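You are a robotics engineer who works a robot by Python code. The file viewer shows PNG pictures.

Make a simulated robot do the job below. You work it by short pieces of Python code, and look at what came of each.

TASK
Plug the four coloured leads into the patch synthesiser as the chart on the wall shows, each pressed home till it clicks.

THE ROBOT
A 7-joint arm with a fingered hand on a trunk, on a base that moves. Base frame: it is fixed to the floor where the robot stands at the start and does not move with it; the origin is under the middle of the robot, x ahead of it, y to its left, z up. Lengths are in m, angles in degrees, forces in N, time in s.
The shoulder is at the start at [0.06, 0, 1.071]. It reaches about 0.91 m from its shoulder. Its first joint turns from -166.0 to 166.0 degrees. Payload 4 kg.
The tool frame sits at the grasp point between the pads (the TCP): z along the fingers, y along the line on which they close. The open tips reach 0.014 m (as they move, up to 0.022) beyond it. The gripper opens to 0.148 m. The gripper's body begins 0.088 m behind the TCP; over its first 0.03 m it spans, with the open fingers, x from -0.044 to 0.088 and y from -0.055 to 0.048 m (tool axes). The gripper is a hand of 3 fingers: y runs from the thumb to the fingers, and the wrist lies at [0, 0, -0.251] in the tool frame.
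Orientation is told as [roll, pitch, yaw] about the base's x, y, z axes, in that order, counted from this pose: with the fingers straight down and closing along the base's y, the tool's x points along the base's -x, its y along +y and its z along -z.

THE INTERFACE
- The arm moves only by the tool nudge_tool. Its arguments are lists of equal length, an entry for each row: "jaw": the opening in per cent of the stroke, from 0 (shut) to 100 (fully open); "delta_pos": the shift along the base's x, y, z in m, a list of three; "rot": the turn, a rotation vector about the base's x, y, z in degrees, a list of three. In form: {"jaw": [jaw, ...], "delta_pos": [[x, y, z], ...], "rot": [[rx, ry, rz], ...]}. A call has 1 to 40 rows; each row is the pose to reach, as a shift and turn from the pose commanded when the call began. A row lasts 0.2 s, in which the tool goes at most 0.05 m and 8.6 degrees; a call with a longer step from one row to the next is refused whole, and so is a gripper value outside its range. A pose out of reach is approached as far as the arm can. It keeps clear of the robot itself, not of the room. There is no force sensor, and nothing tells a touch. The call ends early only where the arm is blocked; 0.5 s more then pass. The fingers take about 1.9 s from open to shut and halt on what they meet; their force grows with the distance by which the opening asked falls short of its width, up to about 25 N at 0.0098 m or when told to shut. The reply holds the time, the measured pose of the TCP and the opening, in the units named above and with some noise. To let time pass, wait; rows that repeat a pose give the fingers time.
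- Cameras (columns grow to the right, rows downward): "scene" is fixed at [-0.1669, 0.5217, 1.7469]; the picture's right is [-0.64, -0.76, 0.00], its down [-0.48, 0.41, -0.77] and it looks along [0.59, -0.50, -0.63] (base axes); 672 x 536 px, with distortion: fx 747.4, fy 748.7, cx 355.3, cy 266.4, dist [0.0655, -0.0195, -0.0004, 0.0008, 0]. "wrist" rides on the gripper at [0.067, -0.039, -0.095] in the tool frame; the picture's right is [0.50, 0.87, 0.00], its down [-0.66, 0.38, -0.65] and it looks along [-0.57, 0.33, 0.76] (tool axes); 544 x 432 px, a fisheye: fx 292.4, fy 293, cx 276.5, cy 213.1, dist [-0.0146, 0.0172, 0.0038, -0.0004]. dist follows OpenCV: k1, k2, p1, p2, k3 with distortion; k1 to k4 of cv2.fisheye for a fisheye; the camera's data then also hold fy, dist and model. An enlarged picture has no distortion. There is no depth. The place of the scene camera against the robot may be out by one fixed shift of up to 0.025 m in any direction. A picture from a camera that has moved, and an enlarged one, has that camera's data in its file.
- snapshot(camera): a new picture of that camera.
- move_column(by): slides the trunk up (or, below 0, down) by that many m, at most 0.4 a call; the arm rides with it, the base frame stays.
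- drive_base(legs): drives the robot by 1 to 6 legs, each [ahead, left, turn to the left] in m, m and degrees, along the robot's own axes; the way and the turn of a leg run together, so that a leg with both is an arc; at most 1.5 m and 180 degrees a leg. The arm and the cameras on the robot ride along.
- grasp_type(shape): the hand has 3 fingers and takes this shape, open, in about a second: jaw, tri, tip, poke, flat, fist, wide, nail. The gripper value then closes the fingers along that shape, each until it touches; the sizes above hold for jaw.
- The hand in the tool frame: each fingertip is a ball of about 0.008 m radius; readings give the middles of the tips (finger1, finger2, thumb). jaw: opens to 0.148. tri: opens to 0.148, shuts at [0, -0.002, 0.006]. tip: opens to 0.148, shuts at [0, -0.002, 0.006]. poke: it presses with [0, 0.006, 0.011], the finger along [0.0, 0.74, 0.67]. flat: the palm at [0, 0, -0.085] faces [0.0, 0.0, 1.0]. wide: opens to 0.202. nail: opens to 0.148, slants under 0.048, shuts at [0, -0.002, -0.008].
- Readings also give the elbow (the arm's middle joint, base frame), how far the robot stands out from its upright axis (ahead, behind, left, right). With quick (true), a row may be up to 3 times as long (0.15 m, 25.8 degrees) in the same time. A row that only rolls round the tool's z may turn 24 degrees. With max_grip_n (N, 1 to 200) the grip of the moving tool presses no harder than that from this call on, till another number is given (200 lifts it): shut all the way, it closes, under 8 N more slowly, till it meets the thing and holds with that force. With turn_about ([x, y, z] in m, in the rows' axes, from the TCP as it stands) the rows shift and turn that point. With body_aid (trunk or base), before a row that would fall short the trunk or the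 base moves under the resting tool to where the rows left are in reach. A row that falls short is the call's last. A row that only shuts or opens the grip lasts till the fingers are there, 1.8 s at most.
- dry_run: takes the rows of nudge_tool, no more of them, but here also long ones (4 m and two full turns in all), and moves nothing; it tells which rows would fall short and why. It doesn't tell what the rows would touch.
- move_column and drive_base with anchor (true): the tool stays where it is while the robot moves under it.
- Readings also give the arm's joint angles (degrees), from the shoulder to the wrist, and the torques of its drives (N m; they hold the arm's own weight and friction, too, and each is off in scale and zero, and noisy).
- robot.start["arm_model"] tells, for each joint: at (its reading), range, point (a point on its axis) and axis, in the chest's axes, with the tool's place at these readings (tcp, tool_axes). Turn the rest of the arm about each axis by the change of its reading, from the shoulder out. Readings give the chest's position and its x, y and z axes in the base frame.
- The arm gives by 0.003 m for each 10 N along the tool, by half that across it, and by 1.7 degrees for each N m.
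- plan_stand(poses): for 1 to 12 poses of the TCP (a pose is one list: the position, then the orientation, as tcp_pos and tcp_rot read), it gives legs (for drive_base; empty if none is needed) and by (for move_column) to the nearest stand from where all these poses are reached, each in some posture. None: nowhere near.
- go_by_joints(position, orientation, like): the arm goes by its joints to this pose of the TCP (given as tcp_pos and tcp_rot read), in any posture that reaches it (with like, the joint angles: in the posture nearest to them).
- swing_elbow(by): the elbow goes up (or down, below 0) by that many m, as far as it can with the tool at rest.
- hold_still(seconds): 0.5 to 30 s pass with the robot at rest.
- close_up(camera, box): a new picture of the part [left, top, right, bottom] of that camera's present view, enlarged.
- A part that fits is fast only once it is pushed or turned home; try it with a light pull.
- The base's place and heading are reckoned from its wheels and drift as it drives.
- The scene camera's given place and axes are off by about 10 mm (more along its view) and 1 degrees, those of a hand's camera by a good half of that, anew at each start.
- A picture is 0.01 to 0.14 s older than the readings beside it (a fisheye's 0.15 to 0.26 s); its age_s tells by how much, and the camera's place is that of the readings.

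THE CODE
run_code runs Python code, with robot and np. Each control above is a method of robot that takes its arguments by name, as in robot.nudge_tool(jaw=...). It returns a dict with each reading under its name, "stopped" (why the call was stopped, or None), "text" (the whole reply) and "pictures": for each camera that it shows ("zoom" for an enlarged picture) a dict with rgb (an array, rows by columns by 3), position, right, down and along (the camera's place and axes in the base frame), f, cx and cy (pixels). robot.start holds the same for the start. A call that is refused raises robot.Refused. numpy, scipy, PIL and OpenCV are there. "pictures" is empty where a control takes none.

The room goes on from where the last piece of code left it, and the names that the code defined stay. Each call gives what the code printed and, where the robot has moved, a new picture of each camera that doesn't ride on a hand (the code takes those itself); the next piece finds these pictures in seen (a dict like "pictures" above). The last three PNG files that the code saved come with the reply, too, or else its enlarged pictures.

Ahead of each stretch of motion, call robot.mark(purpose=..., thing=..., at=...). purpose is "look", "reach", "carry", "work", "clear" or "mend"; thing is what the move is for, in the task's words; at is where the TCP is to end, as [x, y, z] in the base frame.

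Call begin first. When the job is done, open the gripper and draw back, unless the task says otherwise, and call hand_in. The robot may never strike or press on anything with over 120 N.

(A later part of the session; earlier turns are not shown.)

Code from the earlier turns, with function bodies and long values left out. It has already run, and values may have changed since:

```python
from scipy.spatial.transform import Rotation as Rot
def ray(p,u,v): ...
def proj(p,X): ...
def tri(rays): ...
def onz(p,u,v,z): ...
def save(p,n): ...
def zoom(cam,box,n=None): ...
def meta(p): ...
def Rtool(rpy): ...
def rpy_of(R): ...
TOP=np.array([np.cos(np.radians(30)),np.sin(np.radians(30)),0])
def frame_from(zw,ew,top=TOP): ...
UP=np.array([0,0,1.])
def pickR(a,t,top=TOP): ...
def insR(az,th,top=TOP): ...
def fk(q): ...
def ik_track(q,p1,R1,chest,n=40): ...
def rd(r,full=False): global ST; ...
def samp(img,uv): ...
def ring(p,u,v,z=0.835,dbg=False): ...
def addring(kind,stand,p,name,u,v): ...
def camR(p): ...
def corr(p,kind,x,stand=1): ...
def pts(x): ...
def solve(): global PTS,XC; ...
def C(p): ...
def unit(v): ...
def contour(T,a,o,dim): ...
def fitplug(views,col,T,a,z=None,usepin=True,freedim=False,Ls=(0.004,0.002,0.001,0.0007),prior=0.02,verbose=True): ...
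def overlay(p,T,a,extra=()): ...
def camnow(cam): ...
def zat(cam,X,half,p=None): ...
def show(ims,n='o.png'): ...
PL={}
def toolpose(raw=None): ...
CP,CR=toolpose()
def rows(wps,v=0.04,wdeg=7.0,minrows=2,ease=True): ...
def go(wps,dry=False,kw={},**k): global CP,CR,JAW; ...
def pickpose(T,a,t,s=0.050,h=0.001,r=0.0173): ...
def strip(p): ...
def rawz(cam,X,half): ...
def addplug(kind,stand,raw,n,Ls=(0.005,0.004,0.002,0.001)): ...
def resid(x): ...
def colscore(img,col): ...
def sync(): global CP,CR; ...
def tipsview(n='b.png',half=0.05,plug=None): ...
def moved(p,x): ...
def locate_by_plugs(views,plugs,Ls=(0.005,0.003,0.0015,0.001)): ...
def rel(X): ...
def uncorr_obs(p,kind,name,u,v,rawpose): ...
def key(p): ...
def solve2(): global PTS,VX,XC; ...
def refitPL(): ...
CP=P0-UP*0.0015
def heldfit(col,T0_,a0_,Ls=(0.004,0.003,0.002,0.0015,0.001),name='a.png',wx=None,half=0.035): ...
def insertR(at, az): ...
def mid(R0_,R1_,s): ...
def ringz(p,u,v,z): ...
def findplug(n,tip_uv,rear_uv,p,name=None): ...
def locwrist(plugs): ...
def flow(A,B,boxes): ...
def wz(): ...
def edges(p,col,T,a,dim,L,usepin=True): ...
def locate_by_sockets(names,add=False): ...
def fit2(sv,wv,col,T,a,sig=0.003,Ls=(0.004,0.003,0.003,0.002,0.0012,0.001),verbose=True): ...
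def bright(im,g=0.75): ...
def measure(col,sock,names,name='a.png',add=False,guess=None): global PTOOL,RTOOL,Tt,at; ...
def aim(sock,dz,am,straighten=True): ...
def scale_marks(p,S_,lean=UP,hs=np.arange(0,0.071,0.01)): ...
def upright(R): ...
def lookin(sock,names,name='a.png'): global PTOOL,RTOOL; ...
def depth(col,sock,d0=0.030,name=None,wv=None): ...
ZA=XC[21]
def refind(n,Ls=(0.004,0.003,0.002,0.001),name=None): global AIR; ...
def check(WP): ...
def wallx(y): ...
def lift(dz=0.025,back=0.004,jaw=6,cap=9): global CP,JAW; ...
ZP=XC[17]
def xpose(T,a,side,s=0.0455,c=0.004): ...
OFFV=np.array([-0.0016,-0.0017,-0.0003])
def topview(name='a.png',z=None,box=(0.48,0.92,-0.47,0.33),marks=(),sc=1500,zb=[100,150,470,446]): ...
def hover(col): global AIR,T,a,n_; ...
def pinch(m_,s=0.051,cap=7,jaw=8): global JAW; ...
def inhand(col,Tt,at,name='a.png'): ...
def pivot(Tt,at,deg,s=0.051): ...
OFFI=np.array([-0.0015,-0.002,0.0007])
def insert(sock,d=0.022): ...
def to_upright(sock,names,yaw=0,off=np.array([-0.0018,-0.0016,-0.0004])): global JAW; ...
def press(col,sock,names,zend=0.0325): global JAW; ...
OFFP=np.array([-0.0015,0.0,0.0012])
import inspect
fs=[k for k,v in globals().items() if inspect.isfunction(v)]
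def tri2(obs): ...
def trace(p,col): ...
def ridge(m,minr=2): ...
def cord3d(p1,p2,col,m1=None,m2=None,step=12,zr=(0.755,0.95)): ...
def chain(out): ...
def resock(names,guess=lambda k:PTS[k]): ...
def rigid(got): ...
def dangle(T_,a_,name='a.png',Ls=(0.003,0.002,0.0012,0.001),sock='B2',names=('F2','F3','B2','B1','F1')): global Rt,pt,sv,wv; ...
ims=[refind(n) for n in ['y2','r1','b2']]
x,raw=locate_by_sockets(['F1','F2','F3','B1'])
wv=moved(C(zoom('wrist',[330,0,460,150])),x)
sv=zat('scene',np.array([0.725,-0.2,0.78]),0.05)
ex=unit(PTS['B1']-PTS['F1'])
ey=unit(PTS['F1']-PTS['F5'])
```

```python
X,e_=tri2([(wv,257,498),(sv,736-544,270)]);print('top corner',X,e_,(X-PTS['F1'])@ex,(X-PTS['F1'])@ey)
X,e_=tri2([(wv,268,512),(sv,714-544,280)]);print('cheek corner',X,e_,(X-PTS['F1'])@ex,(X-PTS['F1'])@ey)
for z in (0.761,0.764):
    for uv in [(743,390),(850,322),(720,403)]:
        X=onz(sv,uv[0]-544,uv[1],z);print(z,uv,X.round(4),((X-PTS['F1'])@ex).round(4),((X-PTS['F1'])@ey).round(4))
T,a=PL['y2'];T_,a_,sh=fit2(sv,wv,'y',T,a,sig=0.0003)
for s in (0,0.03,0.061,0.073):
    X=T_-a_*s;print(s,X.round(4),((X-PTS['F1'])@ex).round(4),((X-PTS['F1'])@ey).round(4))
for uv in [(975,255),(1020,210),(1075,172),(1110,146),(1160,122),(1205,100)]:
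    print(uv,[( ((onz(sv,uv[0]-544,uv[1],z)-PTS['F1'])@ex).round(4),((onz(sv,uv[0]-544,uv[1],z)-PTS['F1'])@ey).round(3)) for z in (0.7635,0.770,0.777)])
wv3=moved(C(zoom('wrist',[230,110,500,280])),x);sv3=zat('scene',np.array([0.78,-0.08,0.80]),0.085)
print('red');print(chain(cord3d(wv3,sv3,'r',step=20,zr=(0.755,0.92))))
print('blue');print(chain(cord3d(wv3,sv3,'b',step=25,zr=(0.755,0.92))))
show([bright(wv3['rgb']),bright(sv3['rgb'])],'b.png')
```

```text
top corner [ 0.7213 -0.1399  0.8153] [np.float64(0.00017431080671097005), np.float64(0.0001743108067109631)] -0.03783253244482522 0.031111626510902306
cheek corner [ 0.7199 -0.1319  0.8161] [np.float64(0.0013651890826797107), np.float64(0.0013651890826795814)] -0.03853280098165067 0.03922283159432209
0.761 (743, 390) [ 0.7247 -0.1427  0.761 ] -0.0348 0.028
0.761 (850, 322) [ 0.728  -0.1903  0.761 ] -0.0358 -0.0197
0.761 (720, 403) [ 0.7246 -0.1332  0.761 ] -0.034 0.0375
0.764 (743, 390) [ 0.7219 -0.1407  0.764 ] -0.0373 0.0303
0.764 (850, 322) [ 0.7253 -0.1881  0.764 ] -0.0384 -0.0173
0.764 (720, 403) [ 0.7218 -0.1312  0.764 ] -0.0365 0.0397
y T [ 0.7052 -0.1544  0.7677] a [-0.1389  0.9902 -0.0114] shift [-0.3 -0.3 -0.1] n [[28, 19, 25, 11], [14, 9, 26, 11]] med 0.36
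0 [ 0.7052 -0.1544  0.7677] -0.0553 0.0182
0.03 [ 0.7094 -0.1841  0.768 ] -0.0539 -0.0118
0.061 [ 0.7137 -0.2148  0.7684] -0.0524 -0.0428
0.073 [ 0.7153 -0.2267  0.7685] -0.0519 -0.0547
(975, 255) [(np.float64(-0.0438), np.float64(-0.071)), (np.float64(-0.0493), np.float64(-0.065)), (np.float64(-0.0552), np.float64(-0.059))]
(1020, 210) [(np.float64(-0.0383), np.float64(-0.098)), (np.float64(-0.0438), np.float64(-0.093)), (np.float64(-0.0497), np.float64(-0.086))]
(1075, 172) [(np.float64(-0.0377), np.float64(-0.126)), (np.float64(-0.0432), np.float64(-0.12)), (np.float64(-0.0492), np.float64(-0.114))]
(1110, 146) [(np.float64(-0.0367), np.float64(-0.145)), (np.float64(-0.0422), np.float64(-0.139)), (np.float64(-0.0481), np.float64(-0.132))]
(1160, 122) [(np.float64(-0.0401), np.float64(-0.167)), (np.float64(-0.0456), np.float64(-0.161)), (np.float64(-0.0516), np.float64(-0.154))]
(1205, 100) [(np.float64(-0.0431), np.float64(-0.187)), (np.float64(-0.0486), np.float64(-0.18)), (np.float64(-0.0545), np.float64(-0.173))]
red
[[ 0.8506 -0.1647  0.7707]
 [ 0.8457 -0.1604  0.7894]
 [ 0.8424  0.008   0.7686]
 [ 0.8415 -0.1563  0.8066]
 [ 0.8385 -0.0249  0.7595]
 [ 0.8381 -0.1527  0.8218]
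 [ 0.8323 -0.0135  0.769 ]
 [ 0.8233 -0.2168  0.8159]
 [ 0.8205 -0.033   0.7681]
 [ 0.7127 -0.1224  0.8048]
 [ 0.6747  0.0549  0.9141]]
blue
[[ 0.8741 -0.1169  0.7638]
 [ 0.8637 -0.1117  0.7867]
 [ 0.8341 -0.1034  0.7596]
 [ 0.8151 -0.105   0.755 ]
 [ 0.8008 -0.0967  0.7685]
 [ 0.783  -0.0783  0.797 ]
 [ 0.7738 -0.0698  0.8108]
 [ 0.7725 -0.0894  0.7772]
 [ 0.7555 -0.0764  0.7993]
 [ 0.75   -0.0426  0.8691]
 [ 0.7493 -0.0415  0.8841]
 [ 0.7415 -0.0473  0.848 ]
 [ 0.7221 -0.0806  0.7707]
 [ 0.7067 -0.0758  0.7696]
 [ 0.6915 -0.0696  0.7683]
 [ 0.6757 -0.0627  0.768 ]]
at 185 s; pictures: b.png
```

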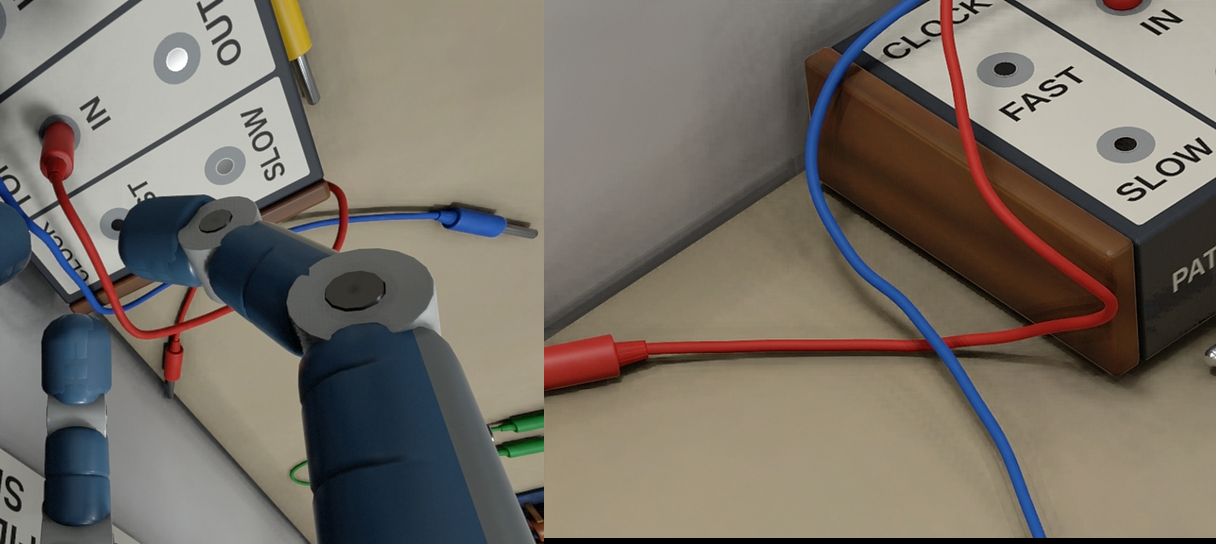

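```python
def uv2(u,v,z): return np.r_[(PTS['F1']+ex*u+ey*v)[:2],z]
def touv(X): return np.array([(X-PTS['F1'])@ex,(X-PTS['F1'])@ey,X[2]])
f2=CR@unit([-0.866,0.5,0]);ang=np.arctan2(np.cross(f2,ex)[2],f2@ex);print(np.degrees(ang))
Rk=Rot.from_rotvec(UP*ang).as_matrix()@CR
Pk=uv2(-0.0505-0.067,0.024,0.800)-OFFV
WP=[(np.array([0.735,-0.185,0.925]),mid(CR,Rk,0.55),45),(Pk+np.array([-0.002,0,0.06]),Rk,80),(Pk,Rk,80,0.02)]
go(WP,dry=True)
robot.mark(purpose='reach',thing='yellow lead plug (rake it away from the synth)',at=[float(k) for k in Pk-UP*0.023])
go(WP,v=0.035)
x,raw=locate_by_sockets(['F1','F2','F3','B1']);pt,Rt=toolpose(moved(raw,x));print('true-cmd',pt-CP)
for f_ in ST['fingertips']: print(touv(pt+Rt@np.array(f_)))
sv=zat('scene',uv2(-0.06,0.01,0.81),0.07)
show([bright(raw['rgb']),bright(sv['rgb'])],'a.png')
```

```text
-57.84191943877746
12 every row is in reach
fingertips at the last pose, as now bent (base frame): [[0.632, -0.136, 0.795], [0.665, -0.152, 0.795], [0.635, -0.172, 0.795]]
t 187.7 stop None tcp [0.6423, -0.1525, 0.8009] [0.2, -0.5, -24.2] w 0.1152 q [25.1, 26.3, 8.2, 119.5, -5.9, 34.1, -78.7] tips [[0.0573, 0.0329, 0.0068], [-0.0572, 0.0328, 0.0061], [-0.001, -0.0669, 0.0061]]
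rows 12 err mm [-1.4  0.2  0.7] deg [ 0.07 -0.58  0.57] tq [0.07, -11.88, 0.52, -4.67, 0.03, -0.46, 0.03] chest [0.2049, -0.0304, 1.0112]
sockets [('F1', 1.0), ('F2', 1.0), ('F3', 0.69), ('B1', 0.85)] shift [-1.6 -0.5  0.4] [ 0.05  0.09 -0.05] res mm 0.04
true-cmd [-0.0032 -0.0003  0.001 ]
[-0.1526  0.0824  0.7943]
[-0.053   0.026   0.7958]
[-0.1509 -0.0332  0.7948]
at 188 s; pictures: scene, a.png
```

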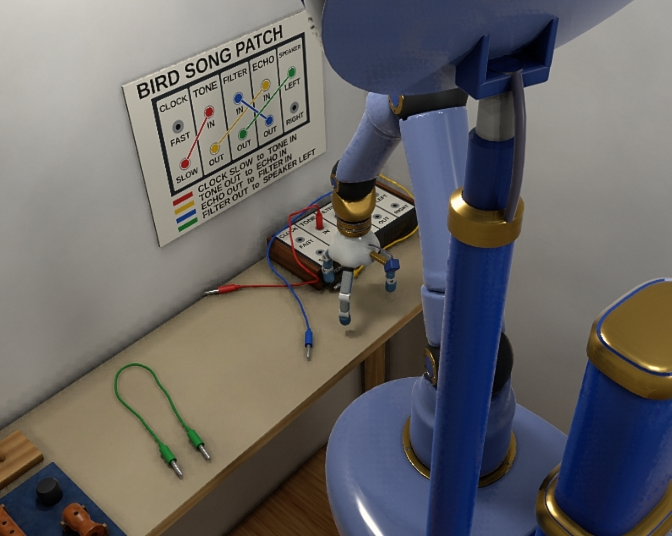

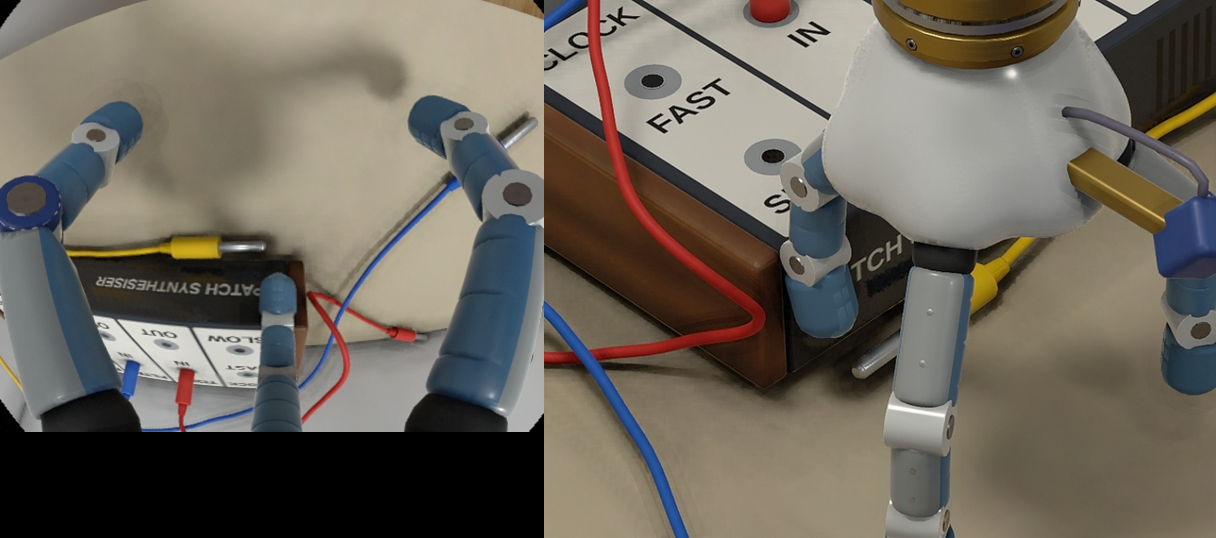

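```python
OFFK=pt-CP
def fing(u,v,z=0.7705,r=0.082): return uv2(u-r,v,z+0.006)-OFFK
robot.mark(purpose='work',thing='yellow lead plug (rake it away from the synth)',at=[float(k) for k in fing(-0.069,0.006)])
go([(fing(-0.053,0.027,0.787)-ex*0.002,CR,100,0.008),(fing(-0.0478,0.027),CR,100,0.008)])
x,raw=locate_by_sockets(['F1','F2','F3','B1']);pt,Rt=toolpose(moved(raw,x));print('true-cmd',pt-CP)
for f_ in ST['fingertips']: print(touv(pt+Rt@np.array(f_)))
sv=zat('scene',uv2(-0.06,0.01,0.78),0.04);wv=C(zoom('wrist',[150,220,350,400]))
show([bright(wv['rgb']),bright(sv['rgb'])],'a.png')
```

```text
t 189.3 stop None tcp [0.6305, -0.1518, 0.7762] [0.2, -0.2, -24.1] w 0.1462 q [24.9, 28.8, 7.4, 121.6, -6.8, 29.9, -78.4] tips [[0.0722, 0.0414, 0.0063], [-0.0712, 0.0403, 0.0064], [-0.0002, -0.0816, 0.0056]]
rows 6 err mm [ 0.3 -1.   1.2] deg [ 0.17 -0.09  0.56] tq [0.04, -12.54, 0.0, -4.03, -0.01, -0.08, 0.02] chest [0.2052, -0.0304, 1.0112]
sockets [('F1', 1.0), ('F2', 0.99), ('B1', 0.78)] shift [-3.6  0.1  0.5] [-0.02 -0.08  0.1 ] res mm 0.08
true-cmd [-0.0031 -0.0008  0.0018]
[-0.1724  0.0979  0.7711]
[-0.048   0.0267  0.7712]
[-0.1696 -0.0448  0.7714]
at 189 s; pictures: scene, a.png
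```

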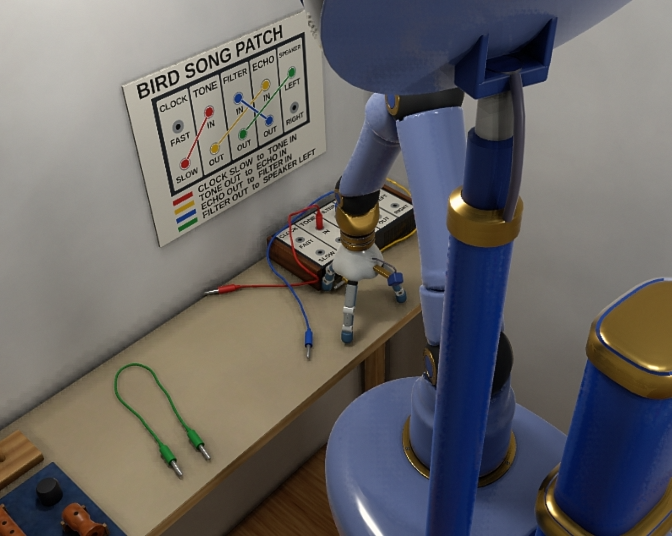

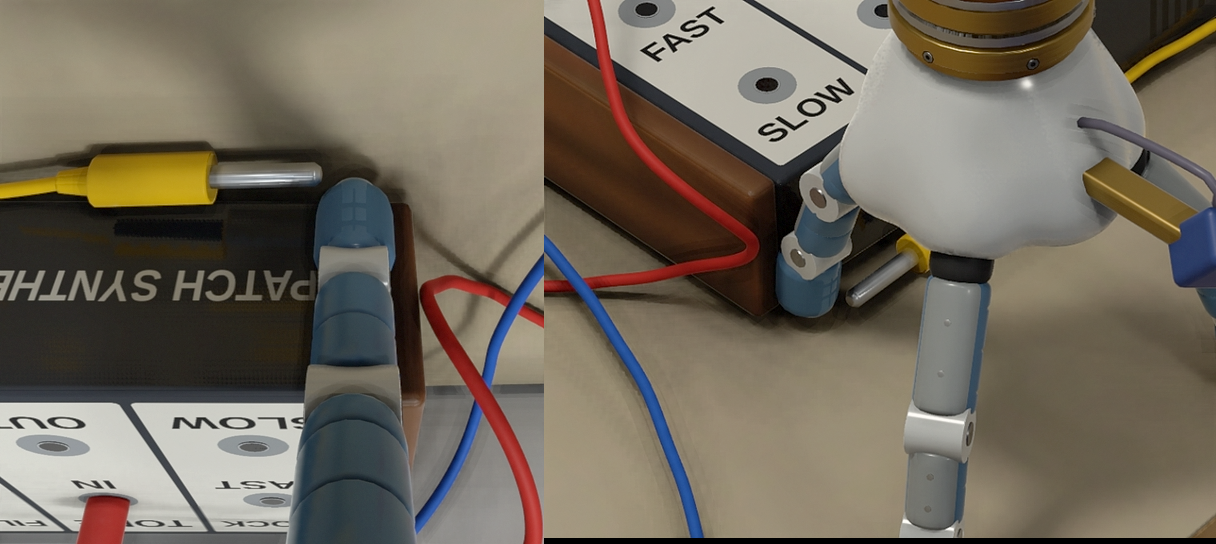

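```python
OFFK=pt-CP
go([(fing(-0.0467,0.019,0.7700),CR,100,0.005),(fing(-0.0472,0.005,0.7700),CR,100,0.005),(fing(-0.066,0.001,0.7700),CR,100,0.006)])
x,raw=locate_by_sockets(['F1','F2','F3','B1']);pt,Rt=toolpose(moved(raw,x));print('true-cmd',pt-CP)
for f_ in ST['fingertips']: print(touv(pt+Rt@np.array(f_)))
sv=zat('scene',uv2(-0.06,0.01,0.78),0.04);wv=moved(C(zoom('wrist',[150,170,350,350])),x)
show([bright(wv['rgb']),bright(sv['rgb'])],'a.png')
```

```text
t 191.3 stop None tcp [0.6183, -0.1793, 0.7751] [0.1, -0.2, -24.2] w 0.1462 q [29.6, 28.4, 7.6, 122.7, -7.0, 29.0, -82.7] tips [[0.0722, 0.0414, 0.0063], [-0.0715, 0.0405, 0.0051], [-0.0002, -0.0816, 0.0056]]
rows 9 err mm [-1.7 -0.9 -0.3] deg [ 0.08 -0.35  0.48] tq [0.16, -12.04, 0.08, -3.99, -0.06, 0.08, 0.02] chest [0.205, -0.0304, 1.0112]
sockets [('F2', 0.94), ('F3', 0.92)] shift [0.1 0.7 0.4] [-0.02 -0.05  0.08] res mm 0.01
true-cmd [-0.0015 -0.0001  0.0002]
[-0.1888  0.0732  0.7678]
[-0.0641  0.0017  0.7698]
[-0.1862 -0.0695  0.7685]
at 191 s; pictures: scene, a.png
```

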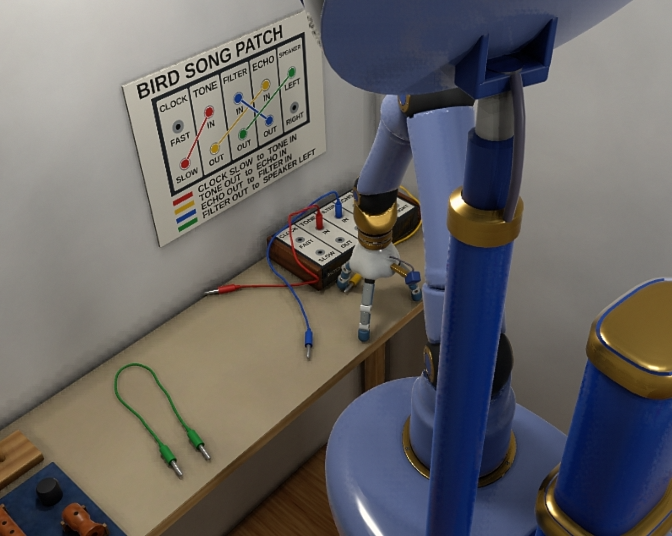

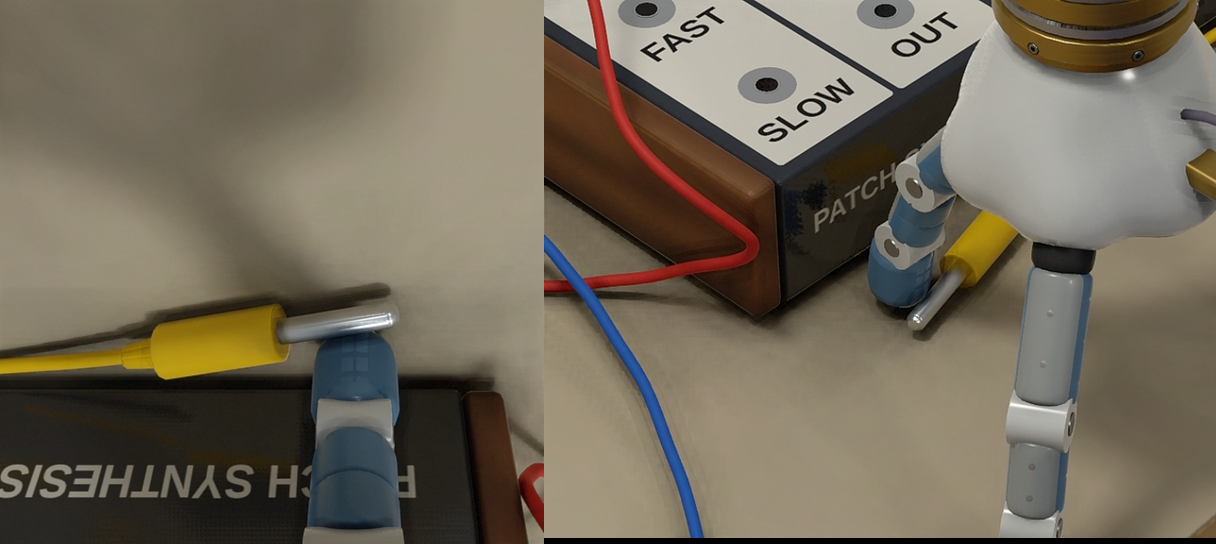

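```python
T0=onz(wv,398,319,ZA);R0_=onz(wv,155,352,ZA);a0=unit(T0-R0_)
T,a,sh=fit2(sv,wv,'y',T0,a0,sig=0.0005)
Qm=touv(T-a*0.047);print(Qm,np.degrees(np.arctan2(a[1],a[0])))
OFFK=pt-CP
uf=max(Qm[0]+0.017,-0.056);uf=min(uf,-0.049)
go([(fing(-0.052,-0.002,0.771),CR,100,0.01),(fing(uf,Qm[1],0.7715),CR,100,0.012),(fing(uf,Qm[1]-0.001,0.7720)+ex*0.004,CR,26)],v=0.012)
x,raw=locate_by_sockets(['F1','F2','F3','F4']);pt,Rt=toolpose(moved(raw,x));print('true-cmd',pt-CP)
for f_ in ST['fingertips']: print(touv(pt+Rt@np.array(f_)))
sv=zat('scene',uv2(-0.11,-0.02,0.78),0.04);wv=moved(C(zoom('wrist',[150,110,400,330])),x)
show([bright(wv['rgb']),bright(sv['rgb'])],'a.png')
```

```text
y T [ 0.6825 -0.1613  0.7682] a [-0.3414  0.9398 -0.017 ] shift [0.3 0.4 0.1] n [[25, 10, 22, 11], [28, 20, 20, 10]] med 0.35
[-0.0666 -0.0321  0.769 ] 109.96679149140152
t 197.3 stop None tcp [0.6387, -0.213, 0.7792] [0.1, -0.1, -24.2] w 0.0367 q [32.5, 31.5, 7.8, 115.5, -7.0, 33.2, -85.9] tips [[0.0212, 0.0127, 0.0049], [-0.0209, 0.0124, 0.0046], [0.0001, -0.0262, 0.0057]]
rows 12 err mm [-0.2 -0.9  0.4] deg [ 0.01 -0.3   0.55] tq [0.07, -12.5, 0.19, -4.18, -0.02, 0.03, 0.06] chest [0.2051, -0.0304, 1.0112]
sockets [('F1', 1.0), ('F2', 0.69), ('F3', 0.99)] shift [-2.   0.8 -0. ] [ 0.04  0.05 -0.05] res mm 0.1
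true-cmd [-0.0023 -0.0001  0.0003]
[-0.1405 -0.0116  0.7732]
[-0.1041 -0.0326  0.7736]
[-0.1413 -0.0558  0.7723]
at 198 s; pictures: scene, a.png
```

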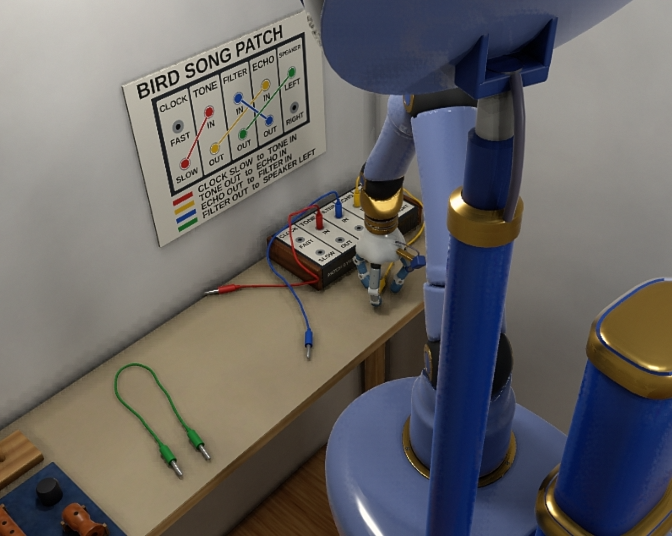

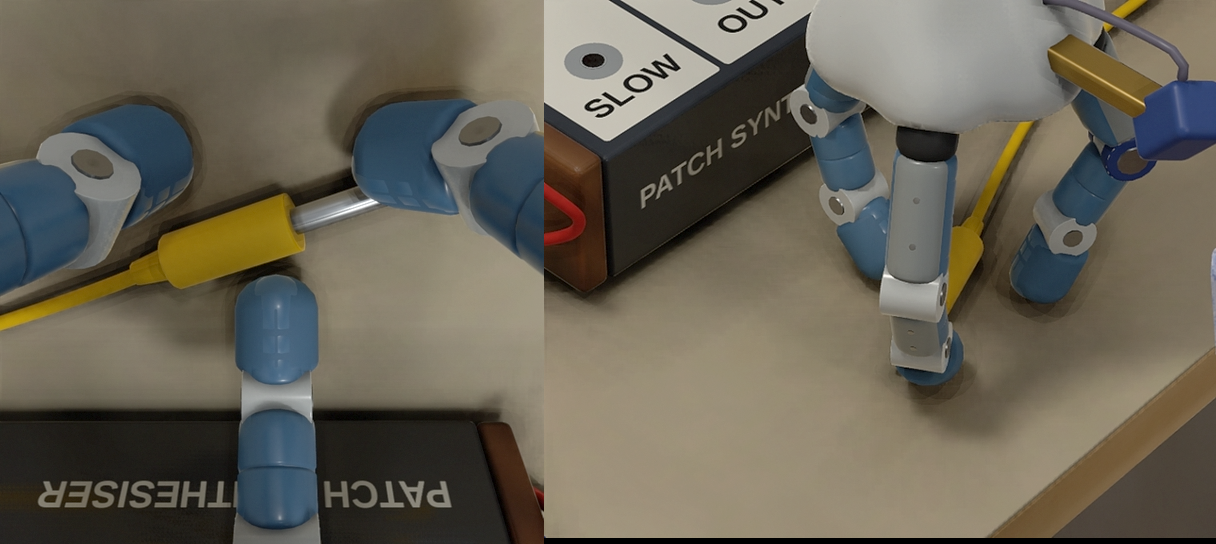

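```python
R0_=onz(wv,165,262,ZA);S0=onz(wv,297,222,ZA);a0=unit(S0-R0_)
T,a,sh=fit2(sv,wv,'y',R0_+a0*0.061,a0,sig=0.0003);print(touv(T),touv(T-a*0.051),np.degrees(np.arctan2(a[1],a[0])))
show([bright(overlay(wv,T,a)),bright(overlay(sv,T,a))],'a.png')
def handmodel(jaw):
    r=0.008+0.074*jaw/100;S=[]
    for nm,d in dict(f1=[0.866,0.5],f2=[-0.866,0.5],th=[0,-1]).items():
        ch=np.array([[r,0.006,0.008],[r+0.015,-0.011,0.010],[0.034+0.6*r,-0.036,0.011],[0.037,-0.085,0.012]])
        for i in range(3):
            for t in np.linspace(0,1,5):
                q=ch[i]*(1-t)+ch[i+1]*t;S.append((nm+str(i),d[0]*q[0],d[1]*q[0],q[1],q[2]))
    for z,rad in [(-0.095,0.044),(-0.11,0.044),(-0.125,0.038),(-0.14,0.031),(-0.16,0.033),(-0.18,0.038),(-0.2,0.038),(-0.23,0.04),(-0.25,0.042)]:
        for an in np.arange(0,6.28,0.3927): S.append(('body%.0f'%(-z*1e3),(rad-0.006)*np.cos(an),(rad-0.006)*np.sin(an),z,0.006))
    S.append(('cam',0.072,-0.042,-0.105,0.02))
    return [s[0] for s in S],np.array([s[1:] for s in S])
def clear(P,R,jaw,plugs=('B2','B3','B4'),quiet=False):
    nm,S=handmodel(jaw);X=P+S[:,:3]@R.T;rad=S[:,3];U=np.c_[(X-PTS['F1'])@ex,(X-PTS['F1'])@ey,X[:,2]];out={}
    def box(lo,hi):
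        q=np.maximum(np.array(lo)-U,U-np.array(hi));return np.linalg.norm(np.maximum(q,0),axis=1)+np.minimum(q.max(1),0)-rad
    D={'synth':box([-0.0385,-0.258,0.70],[0.102,0.042,0.818]),'wall':(np.array([wallx(y) for y in X[:,1]])-X[:,0])*0.99-rad,'table':np.where([n[:3] in('f10','f20','th0') for n in nm],9,X[:,2]-0.761-rad)}
    for k in plugs:
        Z=np.clip(X[:,2],ZP,ZP+0.04);D[k]=np.linalg.norm(X-np.c_[np.tile(PTS[k][:2],(len(X),1)),Z],axis=1)-rad-0.007
    out={k:(round(float(v.min())*1e3),nm[v.argmin()]) for k,v in D.items()}
    if not quiet: print(out)
    return out
def rotz(v,deg): return Rot.from_euler('z',deg,degrees=True).apply(v)
for sk in (0,-5,-10):
    for t in (58,54):
        a2=rotz(unit([a[0],a[1],0]),sk);Q=T-a*0.051;P_,R_=pickpose(Q+a2*0.051,a2,t,s=0.051,h=0,r=0.0157);print(sk,t,end=' ');clear(P_,R_,18)
print('r1')
Tr,ar=PL['r1']
for sk in (0,-10):
    for t in (58,54,50,47):
        a2=rotz(ar,sk);Q=Tr-ar*0.051;P_,R_=pickpose(Q+a2*0.051,a2,t,s=0.051,h=0,r=0.0157);print(sk,t,end=' ');clear(P_,R_,18)
```

```text
y T [ 0.6246 -0.1825  0.7744] a [-0.5185  0.8505  0.0883] shift [0.3 0.1 0.1] n [[14, 9, 12, 10], [28, 20, 19, 0]] med 0.33
[-0.1381 -0.0024  0.7744] [-0.1158 -0.048   0.7699] 121.36531246850069
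0 58 {'synth': (-2, 'body110'), 'wall': (120, 'body250'), 'table': (-1, 'th1'), 'B2': (102, 'f22'), 'B3': (85, 'body110'), 'B4': (66, 'body200')}
0 54 {'synth': (1, 'f22'), 'wall': (124, 'body250'), 'table': (1, 'th1'), 'B2': (102, 'f22'), 'B3': (87, 'body110'), 'B4': (70, 'body180')}
-5 58 {'synth': (5, 'body110'), 'wall': (137, 'body250'), 'table': (-1, 'th1'), 'B2': (107, 'f22'), 'B3': (93, 'body110'), 'B4': (79, 'body180')}
-5 54 {'synth': (7, 'f22'), 'wall': (140, 'body250'), 'table': (1, 'th1'), 'B2': (107, 'f22'), 'B3': (94, 'body110'), 'B4': (82, 'body180')}
-10 58 {'synth': (12, 'f22'), 'wall': (154, 'body250'), 'table': (-1, 'th1'), 'B2': (112, 'f22'), 'B3': (101, 'body110'), 'B4': (92, 'body180')}
-10 54 {'synth': (12, 'f22'), 'wall': (156, 'body250'), 'table': (1, 'th1'), 'B2': (111, 'f22'), 'B3': (101, 'body110'), 'B4': (94, 'body180')}
r1
0 58 {'synth': (-3, 'body125'), 'wall': (0, 'f20'), 'table': (-3, 'th1'), 'B2': (40, 'body230'), 'B3': (69, 'body250'), 'B4': (112, 'body250')}
0 54 {'synth': (6, 'body125'), 'wall': (0, 'f20'), 'table': (-1, 'th1'), 'B2': (47, 'body200'), 'B3': (80, 'body250'), 'B4': (123, 'body250')}
0 50 {'synth': (10, 'body110'), 'wall': (0, 'f20'), 'table': (0, 'th1'), 'B2': (56, 'body200'), 'B3': (93, 'body250'), 'B4': (135, 'body250')}
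0 47 {'synth': (15, 'body110'), 'wall': (0, 'f20'), 'table': (1, 'th1'), 'B2': (65, 'body200'), 'B3': (103, 'body250'), 'B4': (145, 'body250')}
-10 58 {'synth': (5, 'body125'), 'wall': (6, 'f20'), 'table': (-3, 'th1'), 'B2': (66, 'body200'), 'B3': (103, 'body250'), 'B4': (143, 'body250')}
-10 54 {'synth': (12, 'body125'), 'wall': (6, 'f20'), 'table': (-1, 'th1'), 'B2': (72, 'body200'), 'B3': (110, 'body250'), 'B4': (151, 'body250')}
-10 50 {'synth': (17, 'body110'), 'wall': (6, 'f20'), 'table': (0, 'th1'), 'B2': (78, 'body200'), 'B3': (118, 'body230'), 'B4': (159, 'body250')}
-10 47 {'synth': (21, 'body110'), 'wall': (5, 'f10'), 'table': (1, 'th1'), 'B2': (83, 'body200'), 'B3': (125, 'body230'), 'B4': (167, 'body250')}
at 198 s; pictures: a.png
```

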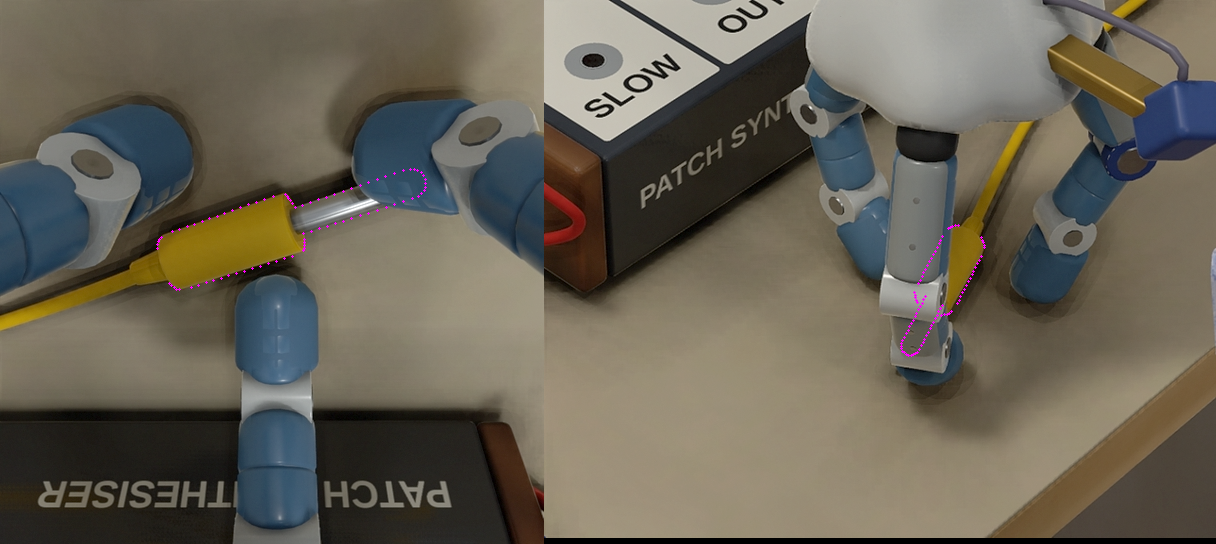

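```python
T,a=fitplug([wv],'y',np.r_[T[:2],ZA],unit([a[0],a[1],0]),z=ZA,Ls=(0.002,0.001,0.0007));print(np.degrees(np.arctan2(a[1],a[0])))
n_=np.cross(UP,a)
a2=rotz(a,-7);Q=T-a*0.051
Pp,Rp=pickpose(Q+a2*0.051,a2,54,s=0.051,h=0,r=0.0157);clear(Pp,Rp,18);Pp=Pp-OFFP
WP=[(CP+UP*0.014,CR,24,0.012),(Pp+UP*0.028-ex*0.003,mid(CR,Rp,0.8),18),(Pp+UP*0.008,Rp,18,0.012)]
for w in WP: clear(w[0],w[1],w[2])
go(WP,dry=True)
robot.mark(purpose='reach',thing='yellow lead plug',at=[float(k) for k in Pp])
go(WP)
m_=hover('y');print(m_)
```

```text
y T [ 0.6284 -0.1808  0.768 ] a [-0.4627  0.8865  0.    ] n [[20, 19, 19, 0]] medres 0.52 
117.56308688288392
{'synth': (12, 'f22'), 'wall': (158, 'body250'), 'table': (-1, 'th1'), 'B2': (112, 'f22'), 'B3': (102, 'body110'), 'B4': (95, 'body180')}
{'synth': (28, 'f21'), 'wall': (193, 'f21'), 'table': (32, 'f11'), 'B2': (118, 'f21'), 'B3': (136, 'f21'), 'B4': (168, 'f21')}
{'synth': (16, 'f21'), 'wall': (161, 'body250'), 'table': (29, 'th1'), 'B2': (107, 'f21'), 'B3': (104, 'f22'), 'B4': (111, 'body110')}
{'synth': (11, 'f22'), 'wall': (157, 'body250'), 'table': (5, 'th1'), 'B2': (109, 'f22'), 'B3': (100, 'body110'), 'B4': (95, 'body180')}
10 every row is in reach
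fingertips at the last pose, as now bent (base frame): [[0.646, -0.207, 0.804], [0.675, -0.222, 0.771], [0.632, -0.238, 0.77]]
t 200.2 stop None tcp [0.6521, -0.227, 0.7854] [35.1, 43.9, -24.3] w 0.0251 q [47.5, 68.0, 14.5, 61.9, 13.3, 97.9, -91.2] tips [[0.0184, 0.0105, 0.0059], [-0.0183, 0.0106, 0.0063], [0.0, -0.0217, 0.0062]]
rows 10 err mm [-1.5 -0.7  1.1] deg [ 0.16 -0.61  0.22] tq [-0.07, -18.23, 1.68, -4.34, 0.46, 0.7, 0.04] chest [0.2051, -0.0305, 1.0112]
Traceback (most recent call last):
  File "code76", line 5, in hover
    sv=zat('scene',T-a*0.03,0.035);wv=C(zoom('wrist',[190,90,370,270]))
  File "code13", line 83, in zat
    p=p or camnow(cam);u,v=proj(p,X)[0];H,Wd=p['rgb'].shape[:2]
           ~~~~~~^^^^^
  File "code13", line 81, in camnow
    def camnow(cam): return C(robot.snapshot(camera=cam)['pictures'][cam])
                            ~^^^^^^^^^^^^^^^^^^^^^^^^^^^^^^^^^^^^^^^^^^^^^
  File "code13", line 3, in C
    kind='s' if np.linalg.norm(np.array(p['position'])-S0['position'])<0.01 else 'w'
                                                       ~~^^^^^^^^^^^^
IndexError: only integers, slices (`:`), ellipsis (`...`), numpy.newaxis (`None`) and integer or boolean arrays are valid indices
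at 200 s; pictures: scene
```

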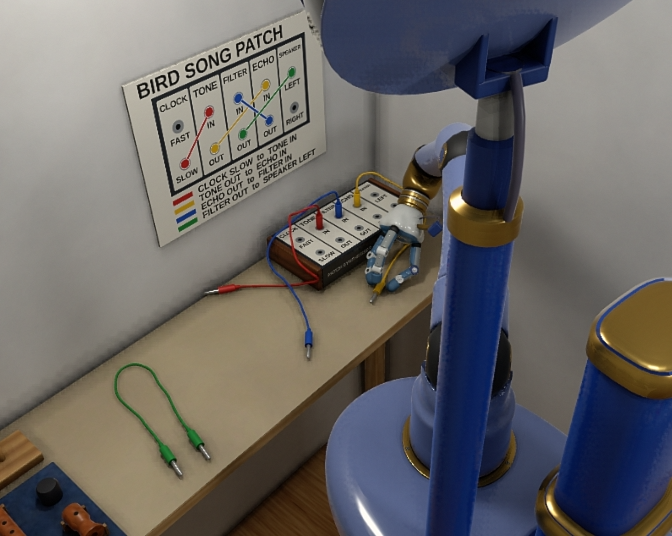

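```python
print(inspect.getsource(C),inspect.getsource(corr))
S0=robot.start['pictures']['scene']
import builtins,types
def gl(code):
    import dis
    s={i.argval for i in dis.get_instructions(code) if i.opname=='LOAD_GLOBAL'}
    for c in code.co_consts:
        if isinstance(c,types.CodeType): s|=gl(c)
    return s
use={}
for k in fs:
    if inspect.isfunction(globals()[k]):
        for g in gl(globals()[k].__code__):
            if g in globals() and not callable(globals()[g]) and not inspect.ismodule(globals()[g]): use.setdefault(g,[]).append(k)
print(use)
```

```text
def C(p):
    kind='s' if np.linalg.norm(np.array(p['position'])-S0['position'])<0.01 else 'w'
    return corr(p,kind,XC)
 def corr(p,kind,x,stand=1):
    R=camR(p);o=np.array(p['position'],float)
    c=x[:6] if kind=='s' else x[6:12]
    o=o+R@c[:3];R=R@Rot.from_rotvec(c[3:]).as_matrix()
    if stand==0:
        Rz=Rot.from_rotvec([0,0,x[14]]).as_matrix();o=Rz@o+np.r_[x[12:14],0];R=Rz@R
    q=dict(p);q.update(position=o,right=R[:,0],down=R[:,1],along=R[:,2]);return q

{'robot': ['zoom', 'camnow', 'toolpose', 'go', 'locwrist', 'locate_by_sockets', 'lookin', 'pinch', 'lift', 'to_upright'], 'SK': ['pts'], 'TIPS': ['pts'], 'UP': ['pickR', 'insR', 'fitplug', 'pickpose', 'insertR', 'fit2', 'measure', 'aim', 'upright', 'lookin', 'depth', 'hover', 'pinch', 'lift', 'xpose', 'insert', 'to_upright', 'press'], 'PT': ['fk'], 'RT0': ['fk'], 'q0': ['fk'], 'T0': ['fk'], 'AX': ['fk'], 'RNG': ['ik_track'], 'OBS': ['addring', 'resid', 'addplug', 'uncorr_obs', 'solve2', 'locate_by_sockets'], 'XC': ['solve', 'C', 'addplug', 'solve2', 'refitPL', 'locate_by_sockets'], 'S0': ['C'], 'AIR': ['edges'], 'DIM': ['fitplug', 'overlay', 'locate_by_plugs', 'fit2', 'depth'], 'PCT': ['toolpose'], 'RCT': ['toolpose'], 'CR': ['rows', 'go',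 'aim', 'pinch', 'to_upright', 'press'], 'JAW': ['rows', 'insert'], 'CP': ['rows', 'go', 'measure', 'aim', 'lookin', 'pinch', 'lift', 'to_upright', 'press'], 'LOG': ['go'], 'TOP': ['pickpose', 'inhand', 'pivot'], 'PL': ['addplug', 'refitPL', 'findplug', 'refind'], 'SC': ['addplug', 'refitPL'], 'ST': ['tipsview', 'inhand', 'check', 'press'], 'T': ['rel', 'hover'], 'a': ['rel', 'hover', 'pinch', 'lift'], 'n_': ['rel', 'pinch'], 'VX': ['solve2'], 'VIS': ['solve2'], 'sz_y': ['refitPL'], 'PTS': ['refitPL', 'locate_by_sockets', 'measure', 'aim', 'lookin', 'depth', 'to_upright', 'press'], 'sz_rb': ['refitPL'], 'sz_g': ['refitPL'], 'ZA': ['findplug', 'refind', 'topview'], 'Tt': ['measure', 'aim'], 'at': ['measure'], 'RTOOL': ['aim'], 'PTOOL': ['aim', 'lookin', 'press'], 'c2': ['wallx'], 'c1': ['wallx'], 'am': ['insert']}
at 200 s; pictures: none, as the robot has not moved
```

```python
T0=np.array(robot.start['arm_model']['tcp'],float)
check([(CP,CR,18)]);print(ST['joint angles'])
m_=hover('y');print(m_)
```

```text
[ 46.  68.  12.  61.  15.  98. -92.] 0.0 [ 0.497 -0.259  1.104] [ 0.725 -0.416  0.932]
[47.5, 68.0, 14.5, 61.9, 13.3, 97.9, -91.2]
y T [ 0.6288 -0.1815  0.7676] a [-0.4705  0.8824  0.0053] shift [-1.2  1.6 -1.3] n [[23, 15, 24, 11], [23, 20, 25, 11]] med 0.32
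[[-0.0318 -0.0008  0.0307]
 [-0.0528 -0.017   0.0051]
 [-0.0481  0.0195  0.0047]]
[-0.0505  0.0013  0.0049]
at 200 s; pictures: a.png
```

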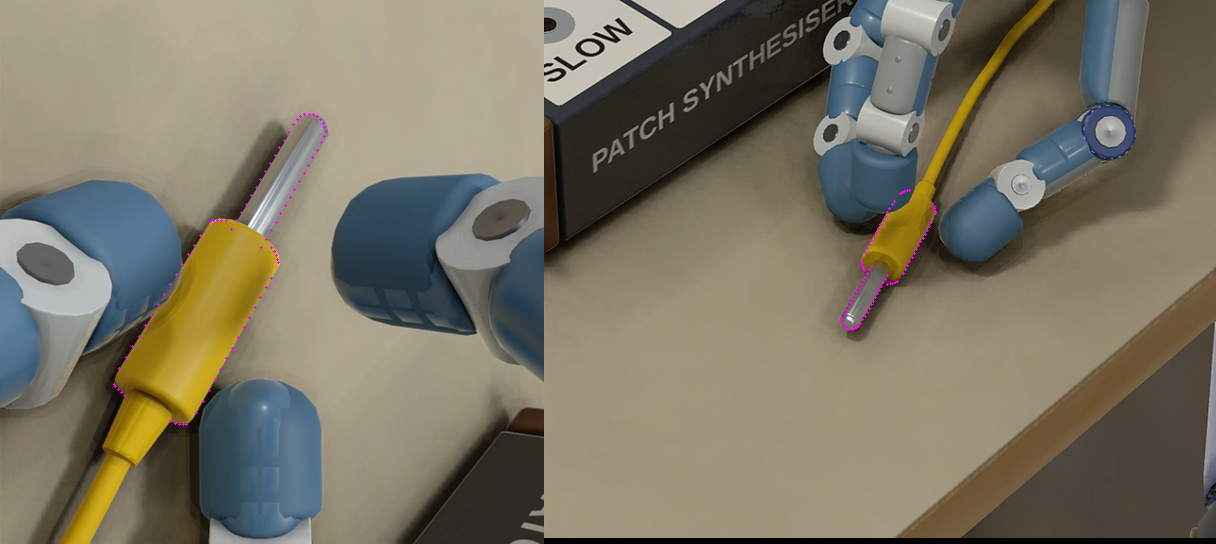

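```python
def nominal(th=39,s=0.051):
    at_=TOP*np.sin(np.radians(th))+np.array([0,0,np.cos(np.radians(th))]);return np.array([-0.0081,-0.0042,0.006])+at_*s,at_
def audit(WP,plugs,Tt_=None,P0=None,R0=None,**k):
    global CP,CR
    sP,sR=CP,CR
    if P0 is not None: CP,CR=P0,R0
    try:
        A=rows(WP,**k);q=np.array(ST['joint angles']);worst={}
        for i,(dp,rv,j) in enumerate(zip(A['delta_pos'],A['rot'],A['jaw'])):
            P=CP+dp;R=Rot.from_rotvec(np.radians(rv)).as_matrix()@CR;c=clear(P,R,j,plugs,True)
            for kk,v in c.items():
                if kk not in worst or v[0]<worst[kk][0]: worst[kk]=v+(i,)
            if Tt_ is not None and i%2==1: print(i,'tcp',P.round(3),'tip uvz',touv(P+R@Tt_).round(3))
        print(len(A['jaw']),'rows',worst)
    finally: CP,CR=sP,sR
Tt,at=nominal()
Ri=insertR(at,3);Pi=PTS['F2']+UP*0.011-Ri@Tt-OFFI;R0=CR.copy();P0=CP-UP*0.006
print(Pi,np.degrees(Rot.from_matrix(Ri@R0.T).magnitude()))
WP=[(P0+np.array([-0.002,-0.004,0.022]),mid(R0,Ri,0.04),9,0.014),(np.array([0.672,-0.245,0.860]),mid(R0,Ri,0.45),9),(Pi+np.array([-0.018,-0.004,0.012]),mid(R0,Ri,0.92),9),(Pi,Ri,9,0.012)]
audit(WP,('B2','B3','B4'),Tt,P0,R0,v=0.03,wdeg=7.8)
check(WP);go(WP,v=0.03,wdeg=7.8,dry=True)
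```

```text
[ 0.7576 -0.2201  0.8765] 112.53119895080526
1 tcp [ 0.652 -0.229  0.796] tip uvz [-0.129 -0.004  0.786]
3 tcp [ 0.654 -0.236  0.821] tip uvz [-0.131 -0.014  0.802]
5 tcp [ 0.662 -0.242  0.844] tip uvz [-0.125 -0.027  0.814]
7 tcp [ 0.672 -0.245  0.86 ] tip uvz [-0.113 -0.039  0.822]
9 tcp [ 0.688 -0.241  0.873] tip uvz [-0.092 -0.045  0.828]
11 tcp [ 0.711 -0.233  0.883] tip uvz [-0.062 -0.048  0.834]
13 tcp [ 0.735 -0.225  0.888] tip uvz [-0.029 -0.05   0.838]
15 tcp [ 0.753 -0.221  0.88 ] tip uvz [-0.004 -0.052  0.83 ]
17 rows {'synth': (12, 'f22', 0), 'wall': (119, 'f20', 16), 'table': (6, 'th1', 0), 'B2': (47, 'f20', 16), 'B3': (60, 'th0', 16), 'B4': (95, 'th0', 16)}
[ 46.  64.  12.  65.  14.  96. -94.] 0.0 [ 0.491 -0.255  1.127] [ 0.721 -0.412  0.959]
[  47.   37.   15.   91.    8.   65. -122.] 0.0 [ 0.429 -0.193  1.259] [ 0.675 -0.331  1.095]
[  66.   26.   41.  117.    8.   16. -156.] 0.0 [ 0.357 -0.177  1.302] [ 0.605 -0.236  1.099]
[  71.   32.   49.  120.  -15.    5. -142.] 0.0 [ 0.355 -0.209  1.285] [ 0.6   -0.228  1.071]
17 every row is in reach
fingertips at the last pose, as now bent (base frame): [[0.744, -0.221, 0.859], [0.768, -0.202, 0.88], [0.77, -0.239, 0.879]]
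at 200 s; pictures: scene
```

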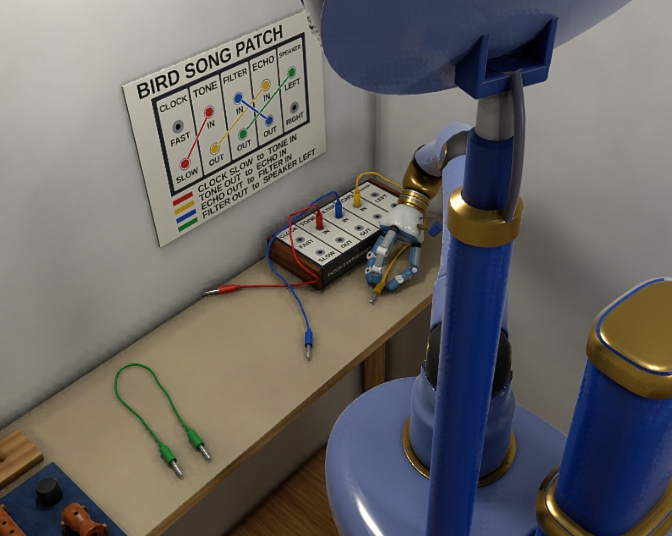

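```python
def grip():
    tp=np.array(ST['fingertips']);rr=np.linalg.norm(tp[:,:2],axis=1)*1e3
    print('w %.4f'%ST['width'],'r',rr.round(1),'L %.1f'%(1e3*np.linalg.norm(tp[1]-tp[2])),'offset %.1f'%(rr[1:].mean()-rr[0]))
m_[2]=0.0047
pinch(m_,cap=6,jaw=9);grip()
pt,Rt=toolpose();sv=zat('scene',T-a*0.03,0.035);wv=C(zoom('wrist',[190,90,370,270]))
T_,a_,sh=fit2(sv,wv,'y',T,a,sig=0.002)
show([bright(overlay(wv,T_-sh,a_)),bright(overlay(sv,T_,a_))],'a.png')
Tq=Rt.T@(T_-sh-pt);aq=Rt.T@a_;up=unit(TOP-aq*(TOP@aq));lat=np.cross(up,aq);print(Tq,aq)
for f_ in np.array(ST['fingertips']):
    X=f_-Tq;print('  s %.4f lat %.4f h %.4f D %.4f'%(-X@aq,X@lat,X@up,np.linalg.norm(np.cross(X,aq))))
```

```text
t 200.8 stop None tcp [0.6542, -0.2262, 0.7812] [35.0, 43.9, -24.3] w 0.0251 q [47.3, 68.7, 14.5, 61.2, 13.2, 97.8, -91.1] tips [[0.0184, 0.0105, 0.0059], [-0.0183, 0.0106, 0.0063], [0.0004, -0.0211, 0.0063]]
rows 2 err mm [-1.2 -1.1  2.1] deg [ 0.15 -0.53  0.29] tq [-0.66, -17.08, 1.25, -4.69, 0.4, -0.09, 0.02] chest [0.2048, -0.0305, 1.0113]
t 202.3 stop None tcp [0.6536, -0.2266, 0.7815] [35.0, 43.9, -24.5] w 0.0168 q [47.3, 68.8, 14.5, 61.3, 13.2, 97.6, -91.2] tips [[0.0056, 0.0035, 0.002], [-0.0112, 0.0079, 0.0044], [-0.0004, -0.0137, 0.0043]]
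w 0.0168 r [ 6.6 13.7 13.7] L 24.1 offset 7.1
y T [ 0.63   -0.1817  0.7673] a [-0.4813  0.8762  0.0225] shift [-1.4 -1.2  0.1] n [[18, 10, 23, 11], [7, 7, 24, 11]] med 0.25
[0.0199 0.0055 0.049 ] [0.5917 0.1809 0.7856]
  s 0.0458 lat 0.0028 h 0.0178 D 0.0180
  s 0.0531 lat -0.0096 h 0.0078 D 0.0124
  s 0.0507 lat 0.0142 h 0.0042 D 0.0148
at 202 s; pictures: scene, a.png
```

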